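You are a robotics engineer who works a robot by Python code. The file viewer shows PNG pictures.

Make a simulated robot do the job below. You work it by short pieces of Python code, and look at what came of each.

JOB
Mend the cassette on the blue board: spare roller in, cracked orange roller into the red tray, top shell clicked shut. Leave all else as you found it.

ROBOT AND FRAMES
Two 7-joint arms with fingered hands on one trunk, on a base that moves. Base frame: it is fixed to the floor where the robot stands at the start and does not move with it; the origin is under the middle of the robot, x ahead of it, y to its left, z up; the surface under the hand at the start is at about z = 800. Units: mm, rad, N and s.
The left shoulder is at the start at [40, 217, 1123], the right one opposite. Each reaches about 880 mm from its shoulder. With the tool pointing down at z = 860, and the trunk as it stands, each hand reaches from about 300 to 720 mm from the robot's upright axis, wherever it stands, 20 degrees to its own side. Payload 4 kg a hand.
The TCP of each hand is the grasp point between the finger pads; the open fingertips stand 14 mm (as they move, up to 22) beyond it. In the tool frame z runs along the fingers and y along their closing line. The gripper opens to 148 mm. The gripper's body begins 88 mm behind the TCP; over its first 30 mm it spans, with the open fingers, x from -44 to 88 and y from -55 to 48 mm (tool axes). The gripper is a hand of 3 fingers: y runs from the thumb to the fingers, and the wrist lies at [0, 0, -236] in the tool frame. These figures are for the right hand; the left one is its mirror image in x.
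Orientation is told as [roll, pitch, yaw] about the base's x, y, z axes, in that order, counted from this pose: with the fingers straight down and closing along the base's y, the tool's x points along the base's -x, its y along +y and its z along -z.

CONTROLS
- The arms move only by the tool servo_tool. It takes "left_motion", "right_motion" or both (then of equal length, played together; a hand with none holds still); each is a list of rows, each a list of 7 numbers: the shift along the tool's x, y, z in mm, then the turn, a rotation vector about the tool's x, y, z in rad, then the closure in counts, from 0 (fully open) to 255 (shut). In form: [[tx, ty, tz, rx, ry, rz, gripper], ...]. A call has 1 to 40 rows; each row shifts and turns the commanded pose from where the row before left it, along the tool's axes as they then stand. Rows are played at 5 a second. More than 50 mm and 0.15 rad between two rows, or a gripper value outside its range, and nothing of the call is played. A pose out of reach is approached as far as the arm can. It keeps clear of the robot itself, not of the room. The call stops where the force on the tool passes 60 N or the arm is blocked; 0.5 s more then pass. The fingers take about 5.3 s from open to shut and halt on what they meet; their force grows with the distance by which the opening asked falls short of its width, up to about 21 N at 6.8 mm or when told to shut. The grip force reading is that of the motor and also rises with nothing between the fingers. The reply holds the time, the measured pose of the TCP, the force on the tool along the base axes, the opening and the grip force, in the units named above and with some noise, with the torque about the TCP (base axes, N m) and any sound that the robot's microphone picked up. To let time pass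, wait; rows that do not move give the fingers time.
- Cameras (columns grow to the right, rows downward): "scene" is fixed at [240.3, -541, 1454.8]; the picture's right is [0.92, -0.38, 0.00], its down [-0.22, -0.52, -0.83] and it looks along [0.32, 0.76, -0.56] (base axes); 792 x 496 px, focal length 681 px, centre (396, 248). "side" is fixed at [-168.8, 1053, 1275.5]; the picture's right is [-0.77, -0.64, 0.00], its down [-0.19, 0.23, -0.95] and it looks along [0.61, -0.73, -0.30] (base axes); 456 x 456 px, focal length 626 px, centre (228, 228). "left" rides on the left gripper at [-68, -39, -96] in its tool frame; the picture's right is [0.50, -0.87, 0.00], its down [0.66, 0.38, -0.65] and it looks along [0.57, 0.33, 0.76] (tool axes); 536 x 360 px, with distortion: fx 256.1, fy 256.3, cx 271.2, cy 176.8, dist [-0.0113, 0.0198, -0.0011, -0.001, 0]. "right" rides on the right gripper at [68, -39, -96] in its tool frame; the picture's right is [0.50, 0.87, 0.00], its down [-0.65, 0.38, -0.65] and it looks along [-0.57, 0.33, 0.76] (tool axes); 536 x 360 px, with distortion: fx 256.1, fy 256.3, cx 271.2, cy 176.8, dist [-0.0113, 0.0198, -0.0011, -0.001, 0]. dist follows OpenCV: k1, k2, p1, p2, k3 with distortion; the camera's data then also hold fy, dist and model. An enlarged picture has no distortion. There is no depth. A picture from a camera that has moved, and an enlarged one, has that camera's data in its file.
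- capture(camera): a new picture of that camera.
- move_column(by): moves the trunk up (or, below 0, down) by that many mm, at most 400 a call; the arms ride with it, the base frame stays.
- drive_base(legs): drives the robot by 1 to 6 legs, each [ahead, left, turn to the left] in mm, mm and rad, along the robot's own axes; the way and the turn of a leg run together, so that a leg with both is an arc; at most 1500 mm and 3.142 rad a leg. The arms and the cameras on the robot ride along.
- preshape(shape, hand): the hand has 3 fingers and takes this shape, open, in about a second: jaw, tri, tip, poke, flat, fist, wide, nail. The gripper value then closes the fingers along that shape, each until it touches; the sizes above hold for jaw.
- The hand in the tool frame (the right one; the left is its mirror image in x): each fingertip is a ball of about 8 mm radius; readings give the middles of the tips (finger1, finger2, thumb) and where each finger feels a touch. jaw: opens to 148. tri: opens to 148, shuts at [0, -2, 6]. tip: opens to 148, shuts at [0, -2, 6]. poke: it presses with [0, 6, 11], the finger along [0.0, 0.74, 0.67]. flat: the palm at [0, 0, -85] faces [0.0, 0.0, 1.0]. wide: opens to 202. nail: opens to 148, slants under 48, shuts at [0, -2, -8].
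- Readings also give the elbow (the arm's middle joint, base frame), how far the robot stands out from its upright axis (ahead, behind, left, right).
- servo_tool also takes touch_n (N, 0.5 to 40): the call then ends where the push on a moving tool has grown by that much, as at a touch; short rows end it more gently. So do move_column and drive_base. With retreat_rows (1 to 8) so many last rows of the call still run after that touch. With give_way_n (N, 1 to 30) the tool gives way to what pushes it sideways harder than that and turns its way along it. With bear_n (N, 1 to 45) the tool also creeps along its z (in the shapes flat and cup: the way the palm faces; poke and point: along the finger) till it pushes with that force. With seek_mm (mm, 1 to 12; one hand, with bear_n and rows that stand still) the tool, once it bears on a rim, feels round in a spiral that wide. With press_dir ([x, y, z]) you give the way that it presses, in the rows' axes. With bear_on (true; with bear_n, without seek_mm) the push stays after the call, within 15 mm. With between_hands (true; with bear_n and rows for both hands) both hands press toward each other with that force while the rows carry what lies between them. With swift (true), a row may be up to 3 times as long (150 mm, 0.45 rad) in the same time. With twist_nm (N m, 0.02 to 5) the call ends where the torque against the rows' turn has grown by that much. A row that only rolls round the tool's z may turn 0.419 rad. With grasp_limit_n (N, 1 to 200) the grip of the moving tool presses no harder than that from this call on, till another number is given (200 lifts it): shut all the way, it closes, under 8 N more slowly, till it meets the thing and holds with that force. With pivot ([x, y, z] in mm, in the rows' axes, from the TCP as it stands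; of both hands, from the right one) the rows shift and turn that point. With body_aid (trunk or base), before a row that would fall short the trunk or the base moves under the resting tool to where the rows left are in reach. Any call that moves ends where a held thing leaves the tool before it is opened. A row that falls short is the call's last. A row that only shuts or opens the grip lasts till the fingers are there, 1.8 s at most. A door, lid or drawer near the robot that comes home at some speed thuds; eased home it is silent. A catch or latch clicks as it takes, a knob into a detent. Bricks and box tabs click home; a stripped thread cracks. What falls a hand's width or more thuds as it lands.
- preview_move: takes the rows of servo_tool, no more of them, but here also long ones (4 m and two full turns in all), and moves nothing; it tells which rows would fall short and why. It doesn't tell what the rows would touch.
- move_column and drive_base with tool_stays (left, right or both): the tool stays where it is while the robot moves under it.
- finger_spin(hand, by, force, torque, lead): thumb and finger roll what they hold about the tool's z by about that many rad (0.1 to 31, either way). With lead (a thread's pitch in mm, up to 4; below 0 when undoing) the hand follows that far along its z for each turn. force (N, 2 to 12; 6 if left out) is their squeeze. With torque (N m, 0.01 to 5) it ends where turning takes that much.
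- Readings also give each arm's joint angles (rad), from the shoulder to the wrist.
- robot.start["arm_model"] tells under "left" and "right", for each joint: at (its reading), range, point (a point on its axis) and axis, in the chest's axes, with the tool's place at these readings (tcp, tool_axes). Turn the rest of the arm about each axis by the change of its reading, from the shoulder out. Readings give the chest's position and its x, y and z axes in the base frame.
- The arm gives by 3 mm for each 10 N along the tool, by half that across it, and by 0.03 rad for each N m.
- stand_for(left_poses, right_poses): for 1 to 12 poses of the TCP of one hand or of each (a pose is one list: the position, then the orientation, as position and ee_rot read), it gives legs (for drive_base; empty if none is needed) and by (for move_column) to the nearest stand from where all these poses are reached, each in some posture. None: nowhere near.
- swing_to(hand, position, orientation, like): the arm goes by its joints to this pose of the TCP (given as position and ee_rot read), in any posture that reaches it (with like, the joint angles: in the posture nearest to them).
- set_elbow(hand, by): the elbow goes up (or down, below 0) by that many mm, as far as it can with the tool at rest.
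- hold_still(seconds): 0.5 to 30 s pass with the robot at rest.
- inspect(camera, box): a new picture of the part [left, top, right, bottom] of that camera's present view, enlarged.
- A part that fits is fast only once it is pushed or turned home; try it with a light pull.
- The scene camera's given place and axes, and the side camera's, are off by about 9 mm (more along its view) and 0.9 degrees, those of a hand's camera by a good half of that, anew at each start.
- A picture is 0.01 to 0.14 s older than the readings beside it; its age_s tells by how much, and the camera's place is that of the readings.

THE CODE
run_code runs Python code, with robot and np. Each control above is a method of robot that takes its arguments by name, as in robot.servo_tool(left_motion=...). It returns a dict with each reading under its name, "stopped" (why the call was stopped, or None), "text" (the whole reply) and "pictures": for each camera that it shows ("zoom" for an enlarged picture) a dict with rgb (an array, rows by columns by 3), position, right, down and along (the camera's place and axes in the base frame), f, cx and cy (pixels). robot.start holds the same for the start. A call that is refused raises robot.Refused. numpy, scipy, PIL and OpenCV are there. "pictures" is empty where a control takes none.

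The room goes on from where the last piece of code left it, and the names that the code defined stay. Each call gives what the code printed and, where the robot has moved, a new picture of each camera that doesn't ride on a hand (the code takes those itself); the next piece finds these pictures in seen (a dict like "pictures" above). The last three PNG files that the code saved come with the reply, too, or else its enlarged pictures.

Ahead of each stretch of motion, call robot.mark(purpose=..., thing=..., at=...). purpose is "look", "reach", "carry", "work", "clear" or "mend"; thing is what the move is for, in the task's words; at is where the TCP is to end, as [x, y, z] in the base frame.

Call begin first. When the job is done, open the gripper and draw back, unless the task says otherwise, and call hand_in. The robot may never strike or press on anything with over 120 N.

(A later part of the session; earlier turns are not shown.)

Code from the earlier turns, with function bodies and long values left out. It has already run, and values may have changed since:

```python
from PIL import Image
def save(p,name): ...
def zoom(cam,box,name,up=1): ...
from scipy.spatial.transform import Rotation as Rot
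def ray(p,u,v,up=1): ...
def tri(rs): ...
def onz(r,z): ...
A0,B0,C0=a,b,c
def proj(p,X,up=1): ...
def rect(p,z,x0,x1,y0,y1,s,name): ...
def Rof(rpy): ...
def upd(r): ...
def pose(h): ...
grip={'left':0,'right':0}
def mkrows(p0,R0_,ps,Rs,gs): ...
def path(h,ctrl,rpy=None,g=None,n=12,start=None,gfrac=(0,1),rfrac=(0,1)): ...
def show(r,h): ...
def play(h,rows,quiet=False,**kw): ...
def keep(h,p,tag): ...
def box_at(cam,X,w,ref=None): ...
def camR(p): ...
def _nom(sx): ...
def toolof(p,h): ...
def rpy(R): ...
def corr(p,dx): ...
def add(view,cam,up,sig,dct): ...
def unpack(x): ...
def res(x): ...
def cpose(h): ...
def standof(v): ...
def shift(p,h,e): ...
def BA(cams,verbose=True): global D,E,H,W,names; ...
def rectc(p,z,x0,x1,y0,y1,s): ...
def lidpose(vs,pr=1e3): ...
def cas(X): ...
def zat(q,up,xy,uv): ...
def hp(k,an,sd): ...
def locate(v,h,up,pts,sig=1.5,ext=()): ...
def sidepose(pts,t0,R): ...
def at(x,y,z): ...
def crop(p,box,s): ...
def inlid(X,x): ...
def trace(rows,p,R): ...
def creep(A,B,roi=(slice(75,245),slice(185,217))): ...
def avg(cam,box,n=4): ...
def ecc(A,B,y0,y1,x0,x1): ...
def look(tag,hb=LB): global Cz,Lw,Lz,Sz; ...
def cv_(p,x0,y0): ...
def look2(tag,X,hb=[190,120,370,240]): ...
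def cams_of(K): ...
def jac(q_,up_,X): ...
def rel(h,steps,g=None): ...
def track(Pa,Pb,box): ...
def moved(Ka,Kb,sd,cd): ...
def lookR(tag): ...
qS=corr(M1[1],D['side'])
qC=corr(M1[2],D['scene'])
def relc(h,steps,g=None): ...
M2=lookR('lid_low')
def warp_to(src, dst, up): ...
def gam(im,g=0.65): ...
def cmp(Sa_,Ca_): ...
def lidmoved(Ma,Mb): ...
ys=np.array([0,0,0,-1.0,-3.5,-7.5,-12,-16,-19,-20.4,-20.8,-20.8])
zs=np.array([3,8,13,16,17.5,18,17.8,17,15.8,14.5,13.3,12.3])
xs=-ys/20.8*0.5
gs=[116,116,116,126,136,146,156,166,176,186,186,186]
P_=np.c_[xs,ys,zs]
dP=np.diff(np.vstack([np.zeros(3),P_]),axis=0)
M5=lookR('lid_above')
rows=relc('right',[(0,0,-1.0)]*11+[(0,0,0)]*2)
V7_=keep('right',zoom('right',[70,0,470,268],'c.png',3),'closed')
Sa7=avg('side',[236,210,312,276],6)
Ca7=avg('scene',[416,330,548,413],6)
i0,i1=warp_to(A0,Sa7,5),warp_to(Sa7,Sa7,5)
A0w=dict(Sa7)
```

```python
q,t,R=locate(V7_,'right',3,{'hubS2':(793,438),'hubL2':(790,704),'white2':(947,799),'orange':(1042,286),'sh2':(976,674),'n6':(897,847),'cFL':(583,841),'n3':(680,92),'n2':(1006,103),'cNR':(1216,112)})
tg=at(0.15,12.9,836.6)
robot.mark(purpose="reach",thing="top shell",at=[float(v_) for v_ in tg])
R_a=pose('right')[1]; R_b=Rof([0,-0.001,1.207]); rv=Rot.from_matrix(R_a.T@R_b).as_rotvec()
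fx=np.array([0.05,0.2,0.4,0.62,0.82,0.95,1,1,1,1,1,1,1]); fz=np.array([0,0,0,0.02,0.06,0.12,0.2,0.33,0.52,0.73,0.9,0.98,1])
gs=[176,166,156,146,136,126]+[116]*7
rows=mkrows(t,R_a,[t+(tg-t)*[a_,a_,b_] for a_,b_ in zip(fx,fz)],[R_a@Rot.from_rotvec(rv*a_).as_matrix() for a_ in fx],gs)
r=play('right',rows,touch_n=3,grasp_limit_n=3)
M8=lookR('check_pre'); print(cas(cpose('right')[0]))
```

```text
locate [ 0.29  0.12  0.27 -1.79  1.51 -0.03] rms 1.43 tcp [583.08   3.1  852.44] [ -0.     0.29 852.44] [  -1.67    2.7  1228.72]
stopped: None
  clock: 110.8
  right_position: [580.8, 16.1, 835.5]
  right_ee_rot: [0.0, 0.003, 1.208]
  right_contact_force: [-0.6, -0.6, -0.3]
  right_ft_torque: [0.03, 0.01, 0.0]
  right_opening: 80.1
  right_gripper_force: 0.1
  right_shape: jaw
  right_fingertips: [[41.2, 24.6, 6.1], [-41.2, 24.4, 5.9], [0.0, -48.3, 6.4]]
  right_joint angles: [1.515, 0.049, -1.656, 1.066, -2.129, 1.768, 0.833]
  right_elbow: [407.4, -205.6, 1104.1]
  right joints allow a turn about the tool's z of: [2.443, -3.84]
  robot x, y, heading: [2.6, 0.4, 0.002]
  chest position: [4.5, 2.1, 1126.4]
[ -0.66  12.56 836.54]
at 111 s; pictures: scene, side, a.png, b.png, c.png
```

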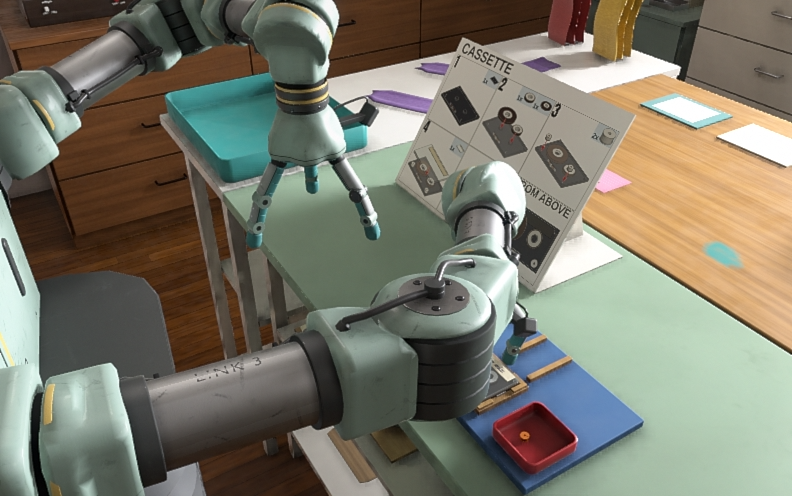

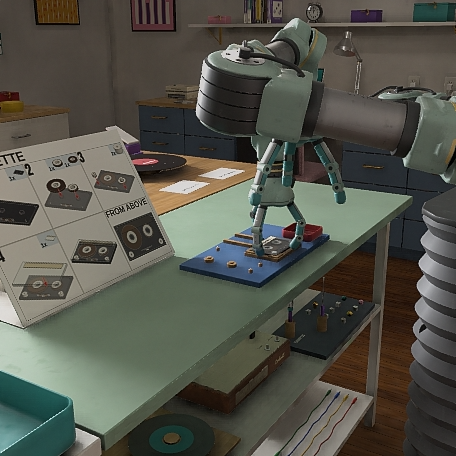

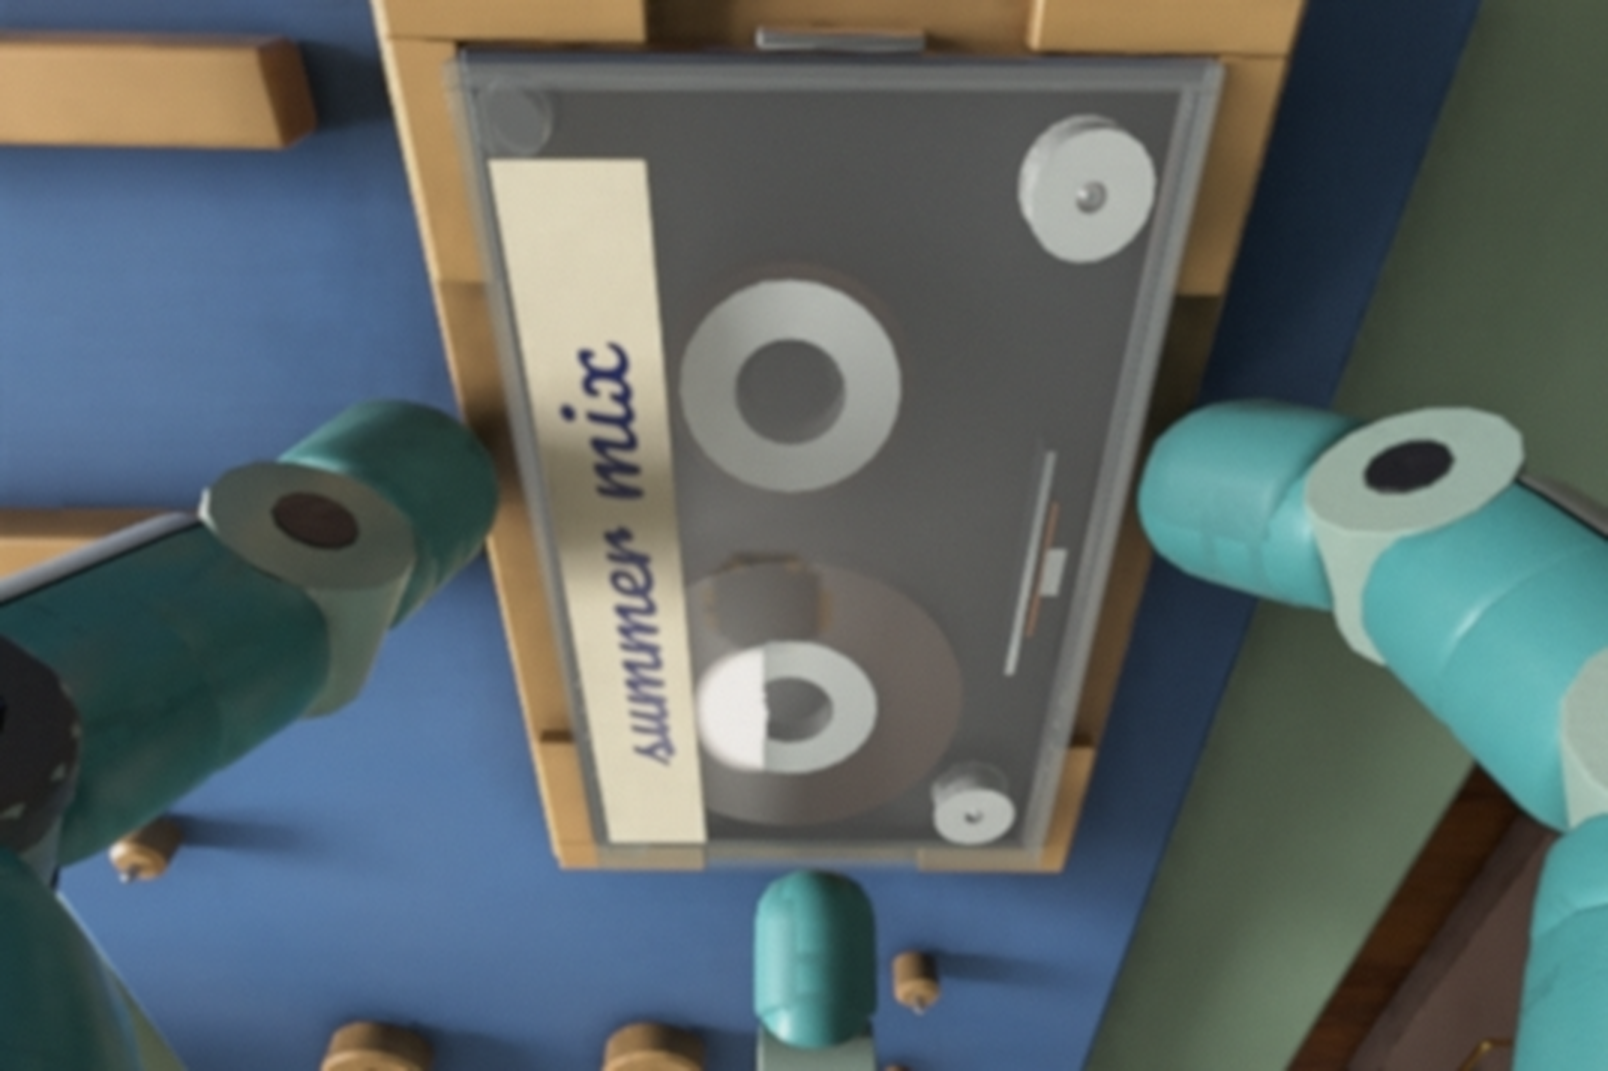

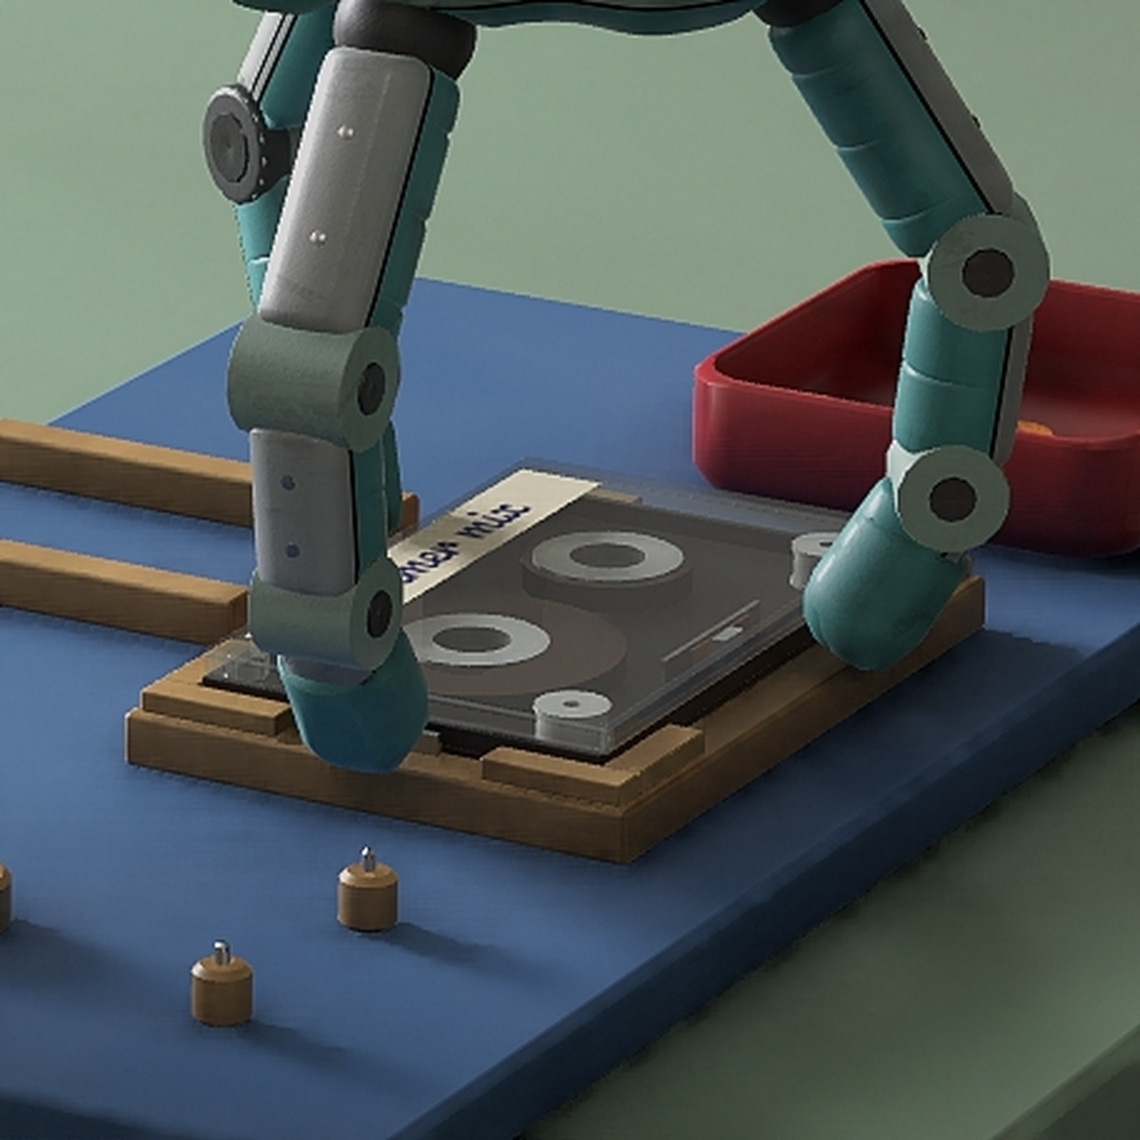

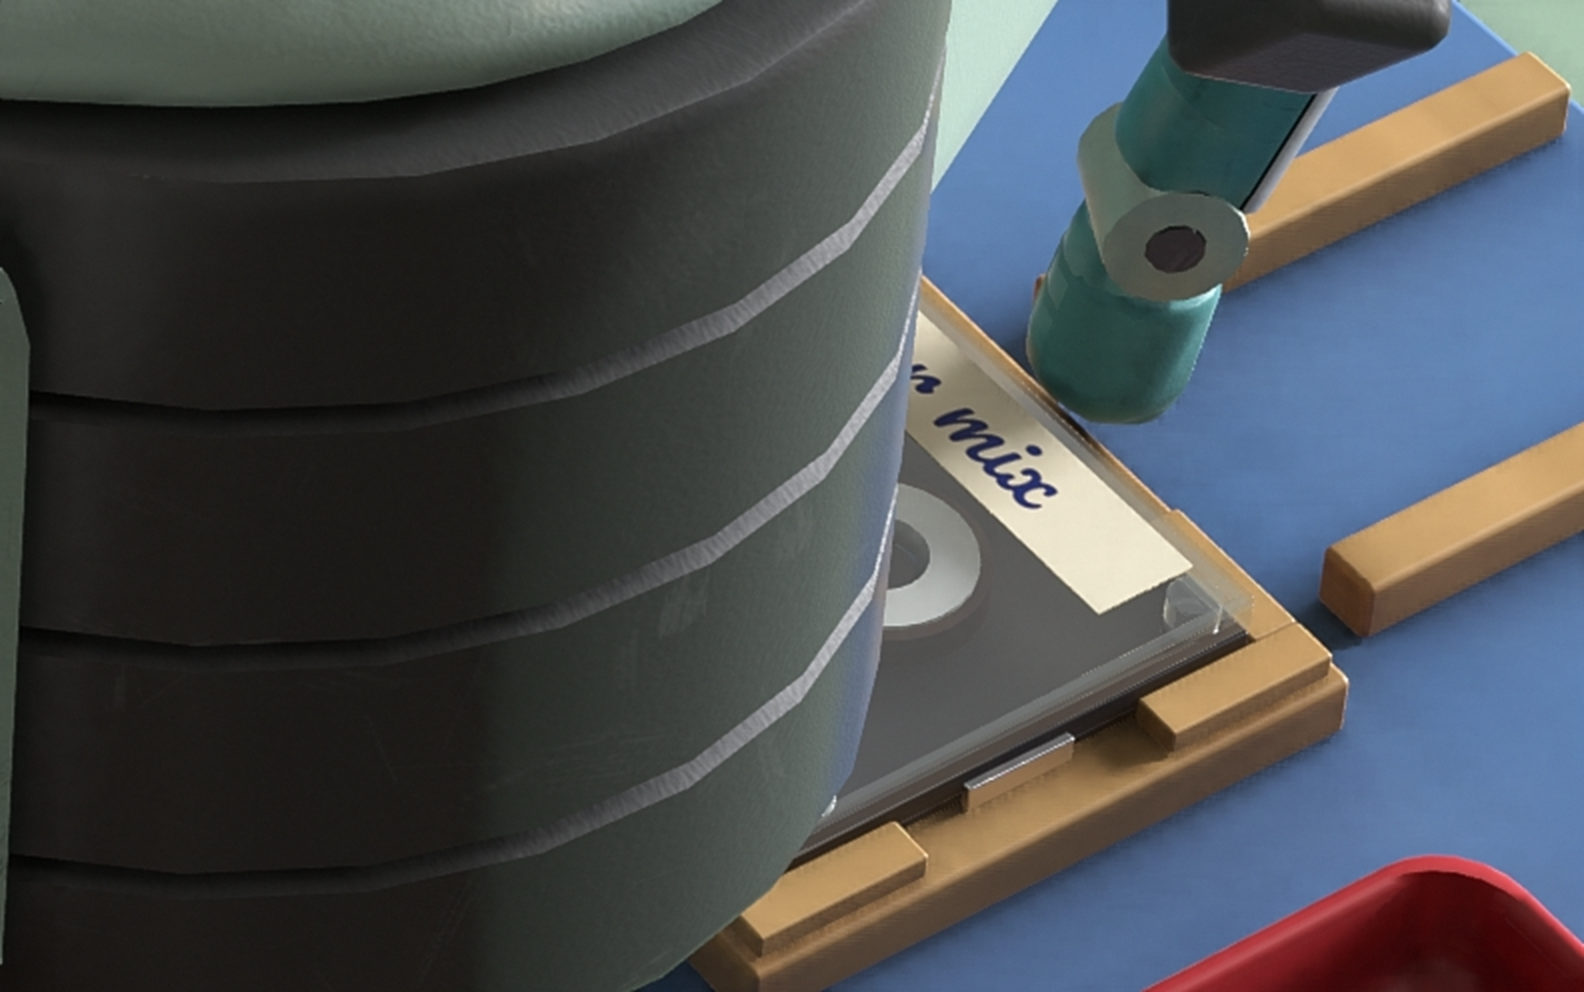

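```python
q,t,R=locate(M8[0],'right',3,{'hubS2':(790,392),'hubL2':(789,710),'white2':(974,816),'orange':(1091,196),'sh1':(1050,453),'sh2':(1010,673),'n6':(919,869),'cFL':(562,867)})
x=lidpose([(q,3,{'labFR':(488,159),'labNR':(645,160),'labFL':(610,841),'labNL':(706,842)}),(qS,2.5,{'labNR':(602,483),'labFR':(523,470),'labFL':(245,636),'labNL':(326,651)}),(qC,2,{'labFR':(1194,568),'labNR':(1099,614)})])
if t[2]>836.15:
    robot.mark(purpose="work",thing="top shell",at=[float(v_) for v_ in t+[0,0,1]])
    r=play('right',[[0,0,0,0,0,0,g_] for g_ in (124,131,138,138,138,138)],grasp_limit_n=3)
    M9=lookR('check_grip'); lidmoved(M8,M9)
```

```text
locate [ 0.7   0.25  0.18 -0.26  0.51  1.31] rms 0.69 tcp [581.3   15.39 836.72] [  0.07  12.7  836.72] [   1.36    3.37 1210.51]
lid shift (x',y',z) [ 0.07  0.06 -0.06] rot mrad [ 1.36  3.22 12.26] rms 0.86
stopped: None
  clock: 112.4
  right_position: [580.7, 16.0, 835.0]
  right_ee_rot: [0.002, 0.003, 1.208]
  right_contact_force: [-1.4, 2.0, 0.3]
  right_mean force: [-0.67, 0.86, 0.17]
  right_ft_torque: [-0.01, 0.02, -0.02]
  right_opening: 72.4
  right_gripper_force: 2.8
  right_shape: jaw
  right_fingertips: [[37.2, 22.8, 5.9], [-37.7, 21.6, 6.4], [0.2, -44.0, 6.3]]
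  right_touch: [[34.4, 17.0, 5.1], [-31.4, 19.7, 6.1], [2.7, -38.1, 6.2]]
  right_joint angles: [1.513, 0.051, -1.655, 1.065, -2.128, 1.766, 0.831]
  right_elbow: [407.4, -205.6, 1104.1]
  right joints allow a turn about the tool's z of: [2.443, -3.84]
  robot x, y, heading: [2.6, 0.4, 0.002]
  chest position: [4.2, 2.5, 1126.4]
lid moved [-0.01 -0.01 -0.01] [ 0.01  0.01  0.01 -0.01]
at 112 s; pictures: scene, side, a.png, b.png, c.png
```

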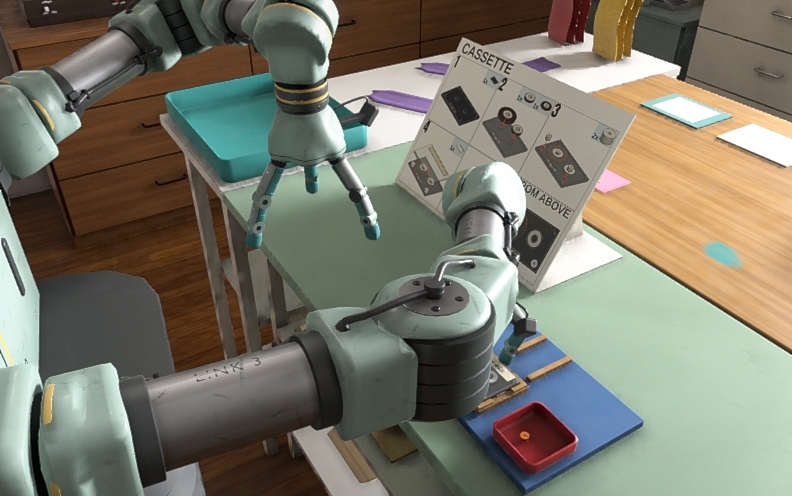

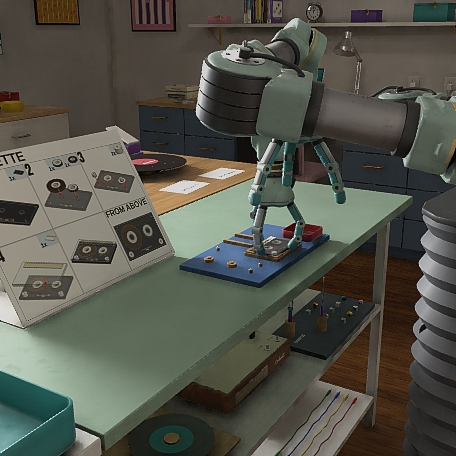

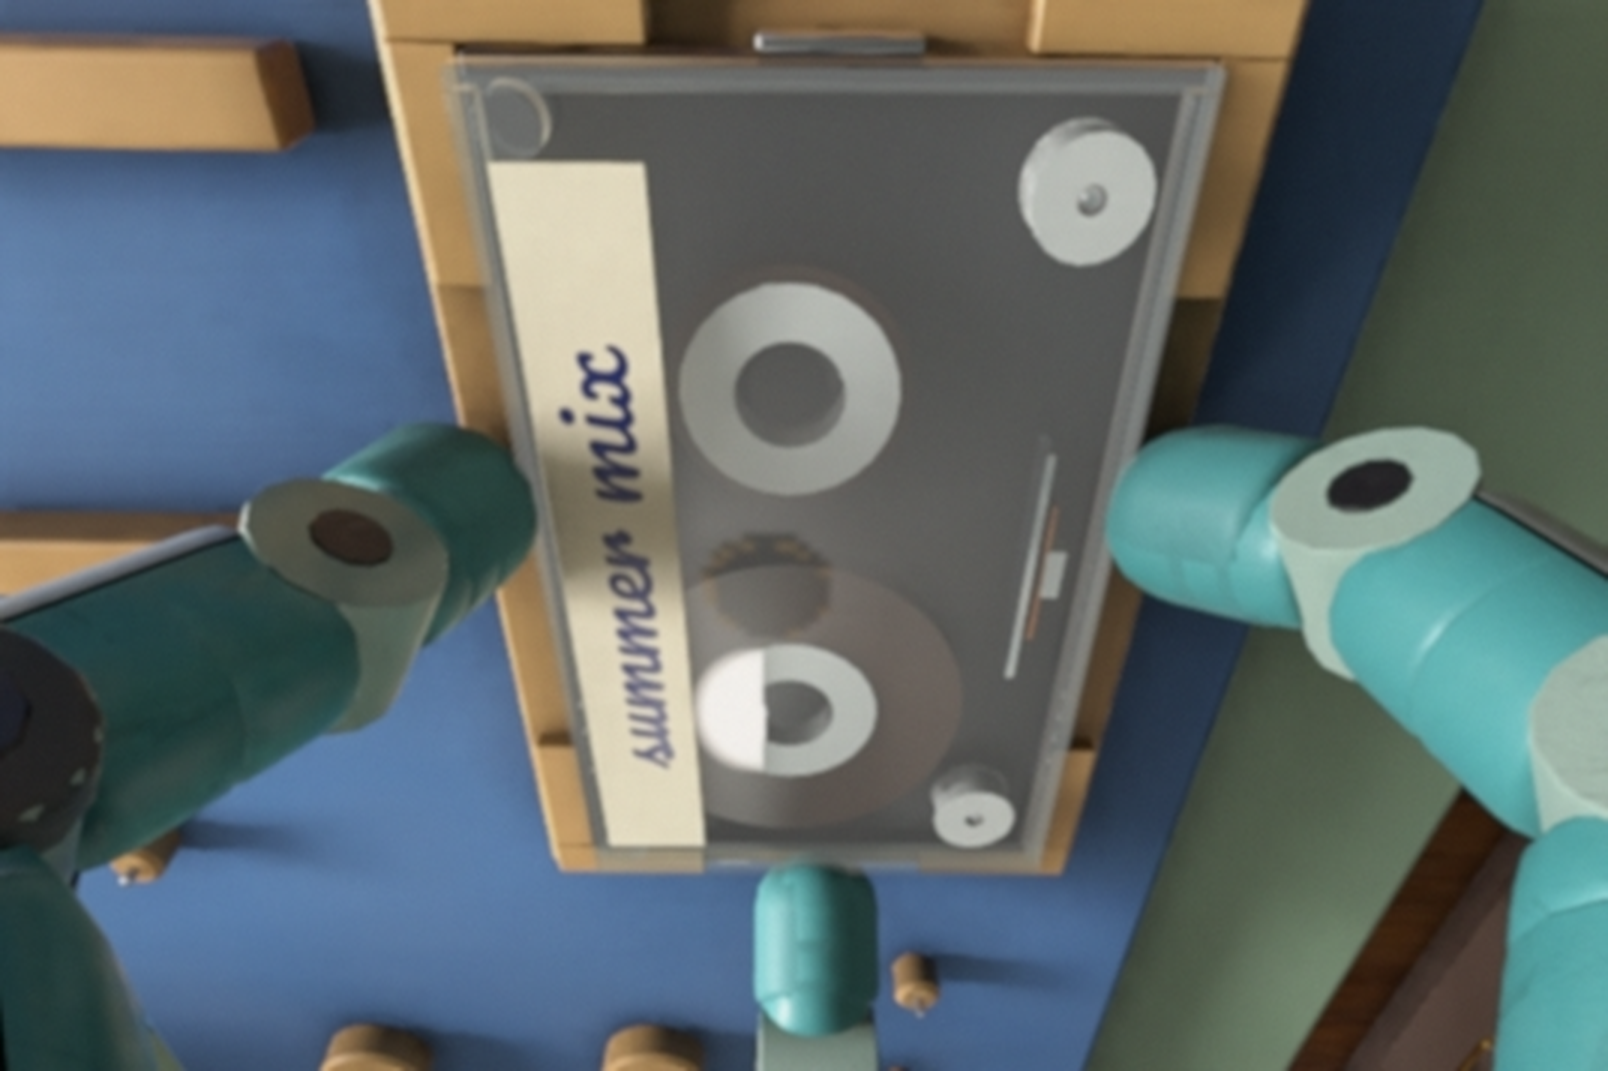

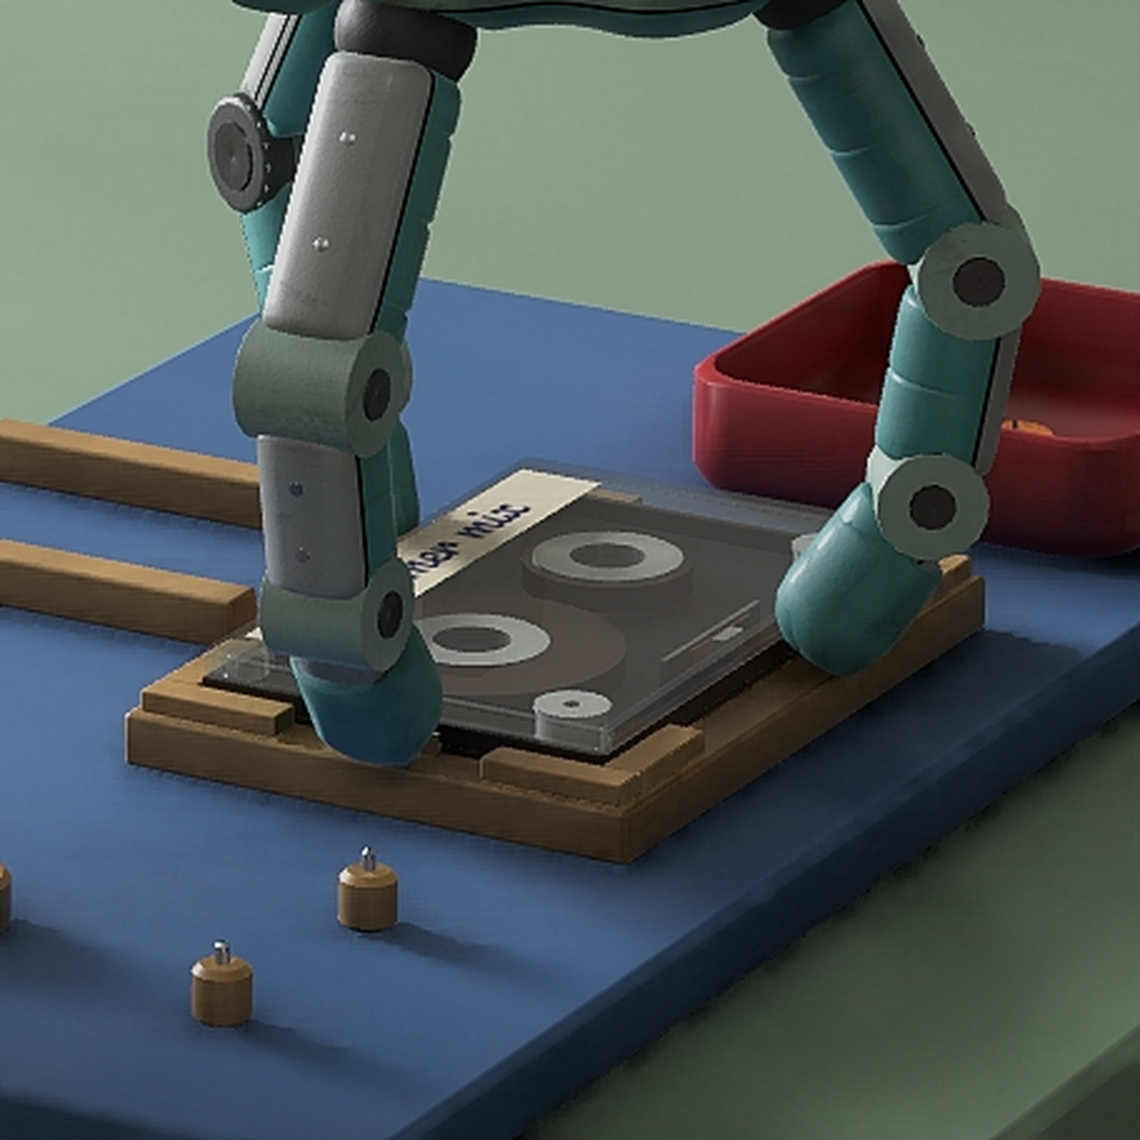

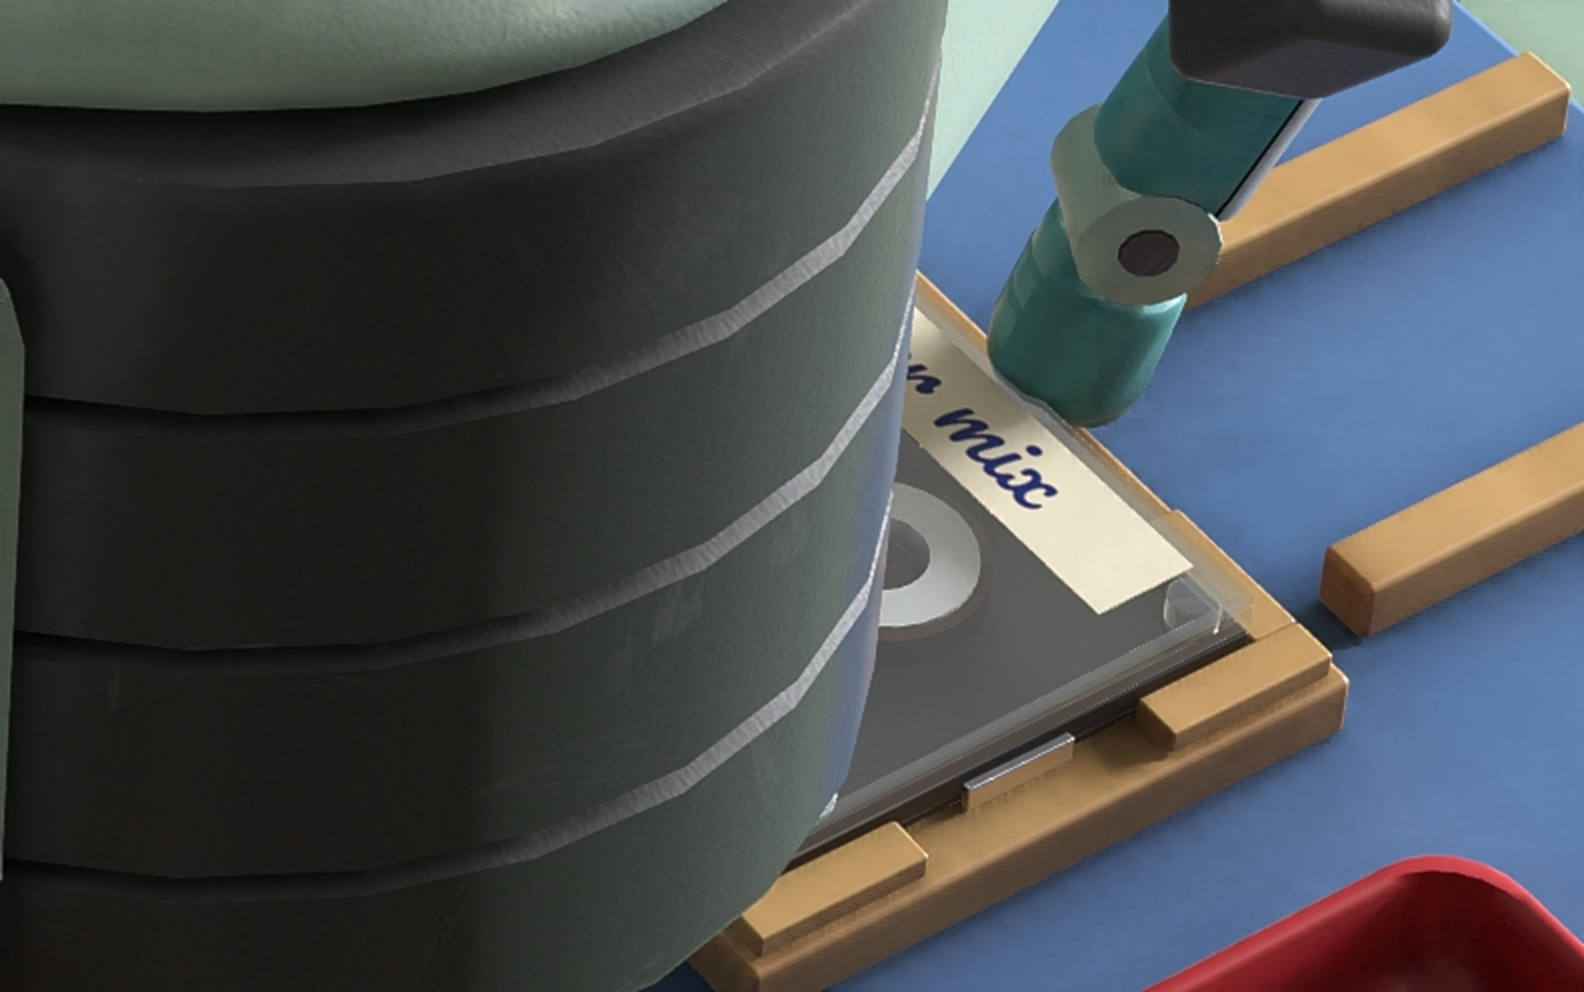

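```python
r=play('right',[[0,0,-0.3,0,0,0,138]]*3+[[0,0,0,0,0,0,138]]*4,touch_n=2.5)
M10=lookR('check_pull'); lidmoved(M8,M10)
print('finger rise mm',-track(M9[1],M10[1],(900/2.5,470/2.5,970/2.5,545/2.5))*2.5/6.6)
```

```text
stopped: None
  clock: 114.0
  right_position: [580.7, 16.5, 835.7]
  right_ee_rot: [0.002, 0.003, 1.208]
  right_contact_force: [-0.7, 1.2, -0.2]
  right_mean force: [-0.99, 1.53, 0.08]
  right_ft_torque: [0.05, 0.07, -0.04]
  right_opening: 71.6
  right_gripper_force: 2.7
  right_shape: jaw
  right_fingertips: [[37.4, 21.9, 6.8], [-37.6, 21.8, 5.7], [0.2, -44.0, 6.3]]
  right_touch: [[35.5, 17.0, 7.2], [-31.6, 19.2, 7.3], [3.0, -37.8, 6.8]]
  right_joint angles: [1.515, 0.049, -1.655, 1.063, -2.128, 1.768, 0.833]
  right_elbow: [409.4, -202.8, 1103.1]
  right joints allow a turn about the tool's z of: [2.443, -3.84]
  robot x, y, heading: [2.6, 0.4, 0.002]
  chest position: [4.3, 2.3, 1126.4]
lid moved [ 0.02 -0.    0.  ] [ 0.  0.  0. -0.]
finger rise mm [0.32 0.47]
at 114 s; pictures: scene, side, a.png, b.png, c.png
```

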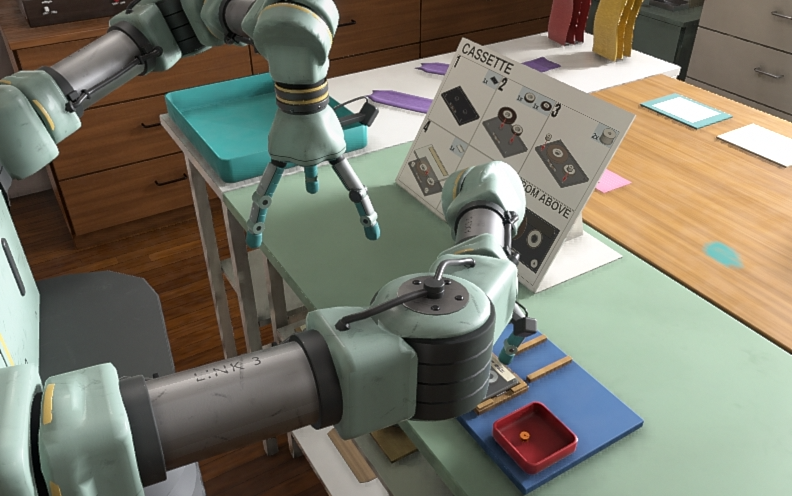

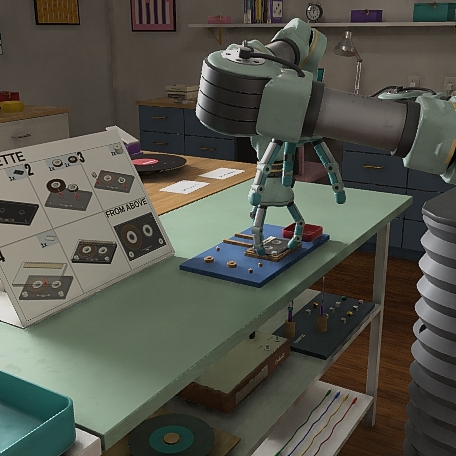

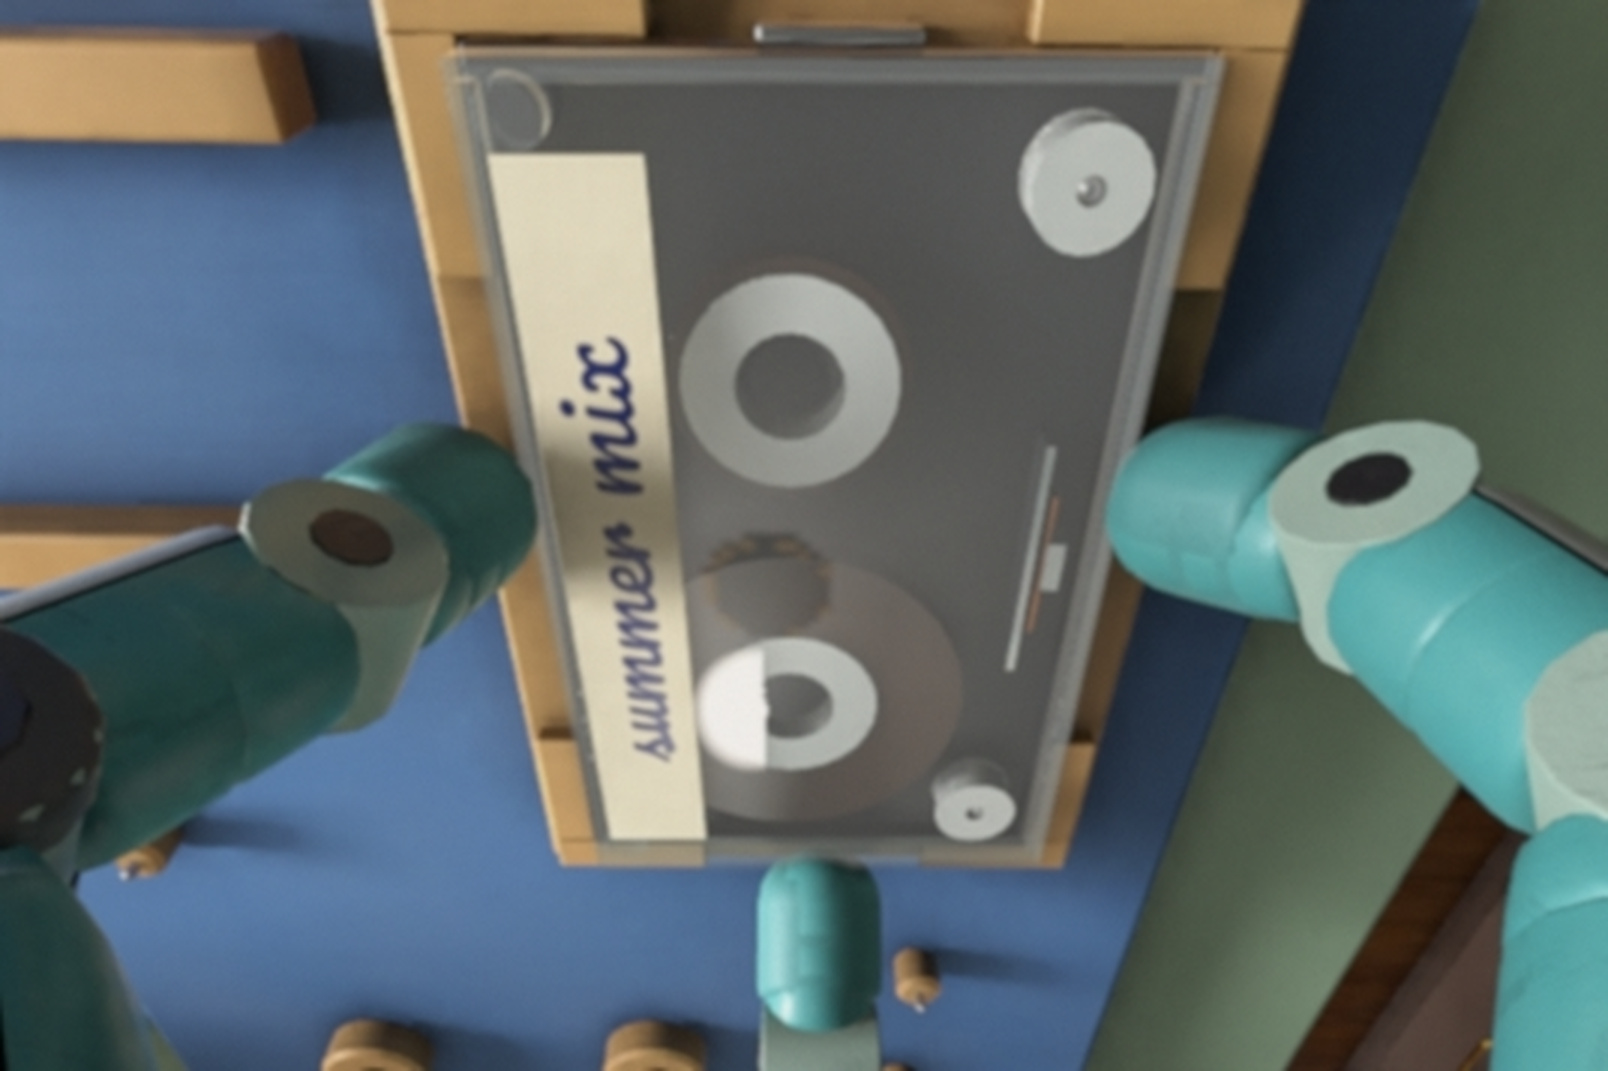

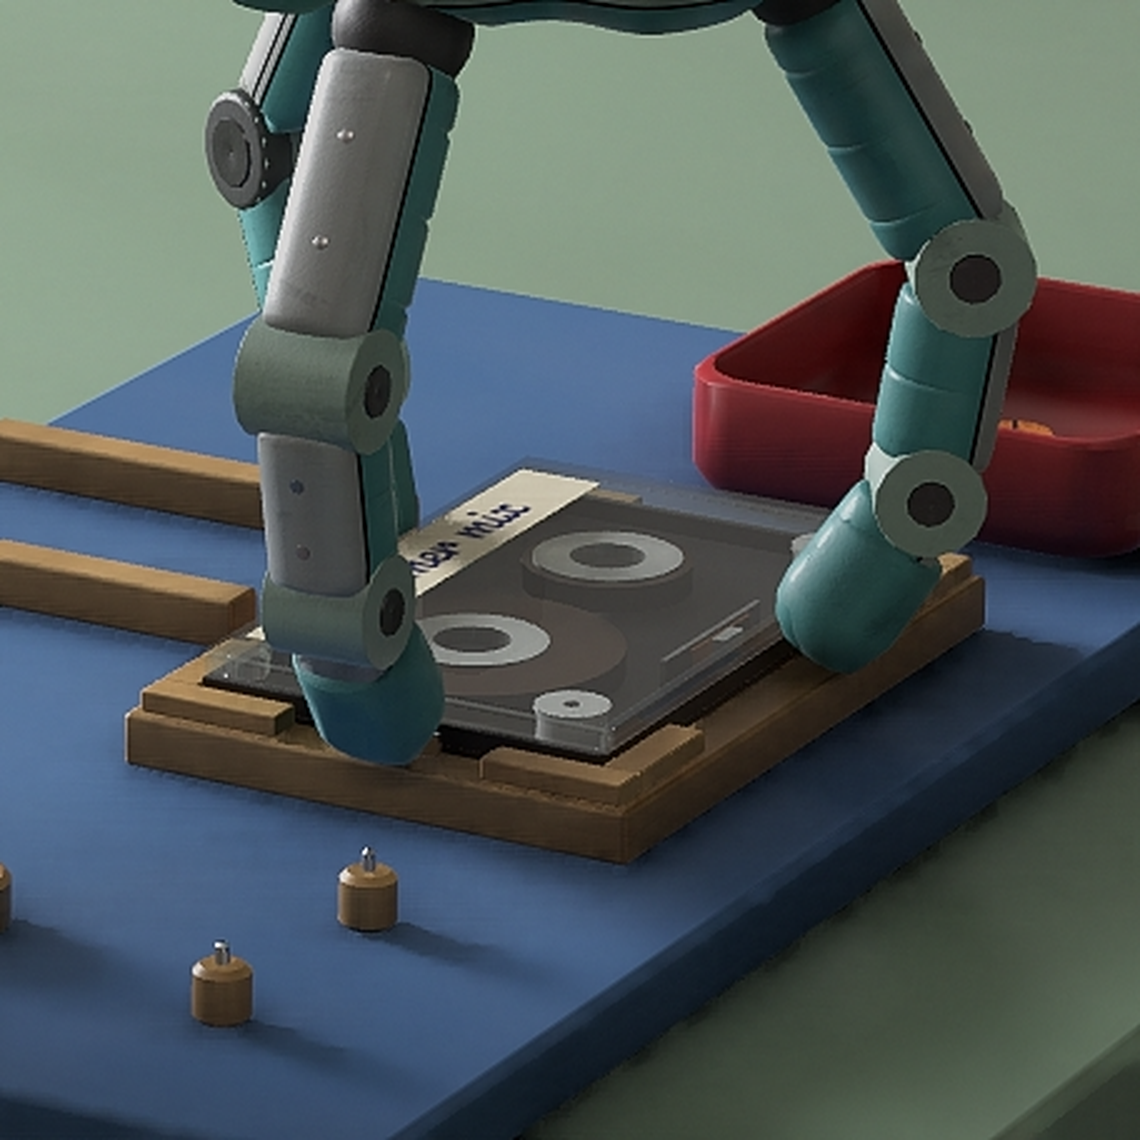

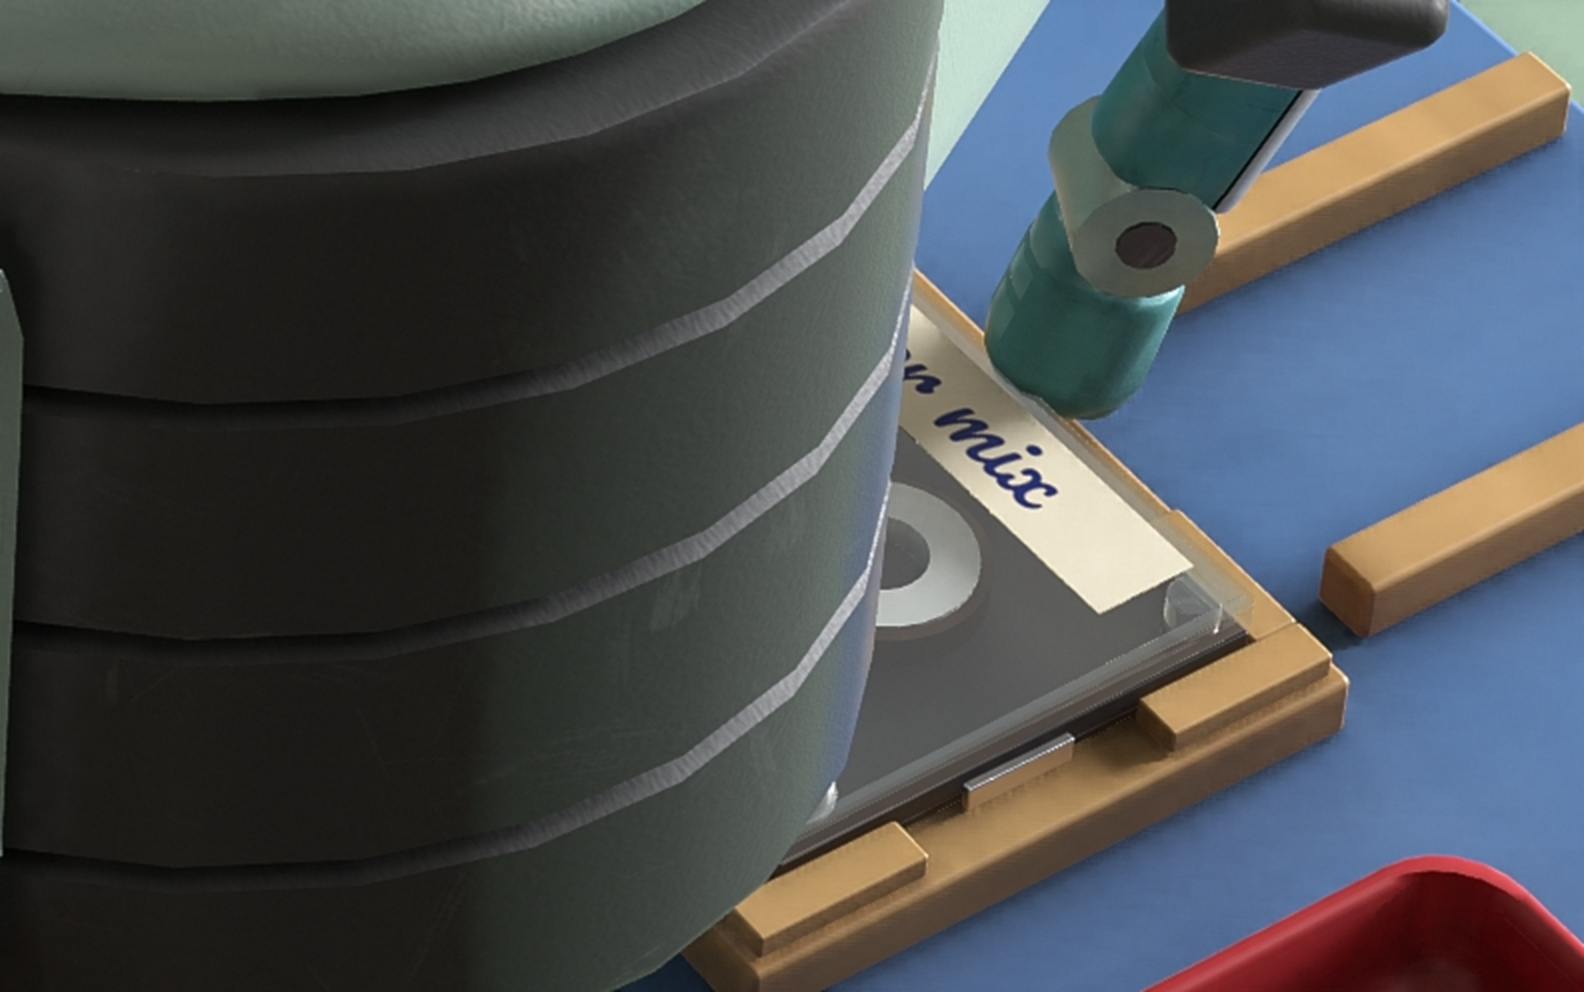

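```python
pR=pose('right')[0]; tgR=np.array([520,-280,1000.])
robot.mark(purpose="clear",thing="cassette",at=[float(v_) for v_ in tgR])
grip['right']=112
rows=[[0,0,0,0,0,0,112]]+path('right',[pR+[0,0,90],pR+[-15,-60,150],tgR],g=0,n=16,gfrac=(0,0.8))
r=play('right',rows)
print(r['left_position'],r['left_opening'],r['right_opening'])
Sf=avg('side',[236,210,312,276],6)
for nm,bx in (('label L',(235,590,380,655)),('label R',(535,462,612,500)),('nest',(470,740,720,860)),('tray',(700,260,1100,400))):
    print(nm,track(A0w,Sf,np.array(bx)/2.5)*2.5/6.9,'mm')
zoom('side',[240,200,335,285],'a.png',2.5)
zoom('scene',[400,320,640,480],'b.png',1.8)
zoom('scene',[416,330,548,413],'c.png',1.8);
```

```text
stopped: None
  clock: 119.1
  right_position: [520.7, -283.2, 999.4]
  right_ee_rot: [0.002, 0.002, 1.208]
  right_contact_force: [-1.6, -0.6, 0.5]
  right_ft_torque: [0.04, 0.01, 0.03]
  right_opening: 147.7
  right_gripper_force: 0.1
  right_shape: jaw
  right_fingertips: [[70.8, 40.8, 6.1], [-71.1, 41.3, 5.3], [0.2, -82.1, 6.3]]
  right_joint angles: [1.906, 0.805, -1.735, 1.614, -2.007, 2.011, 0.49]
  right_elbow: [302.5, -459.8, 1213.5]
  right joints allow a turn about the tool's z of: [2.967, -3.491]
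  robot x, y, heading: [2.6, 0.4, 0.002]
  chest position: [5.5, 0.3, 1125.0]
[423.2, 164.0, 1006.0] 147.8 147.7
label L [0.32 0.11] mm
label R [-0.6   0.01] mm
nest [0. 0.] mm
tray [-0.01 -0.  ] mm
at 119 s; pictures: scene, side, a.png, b.png, c.png
```

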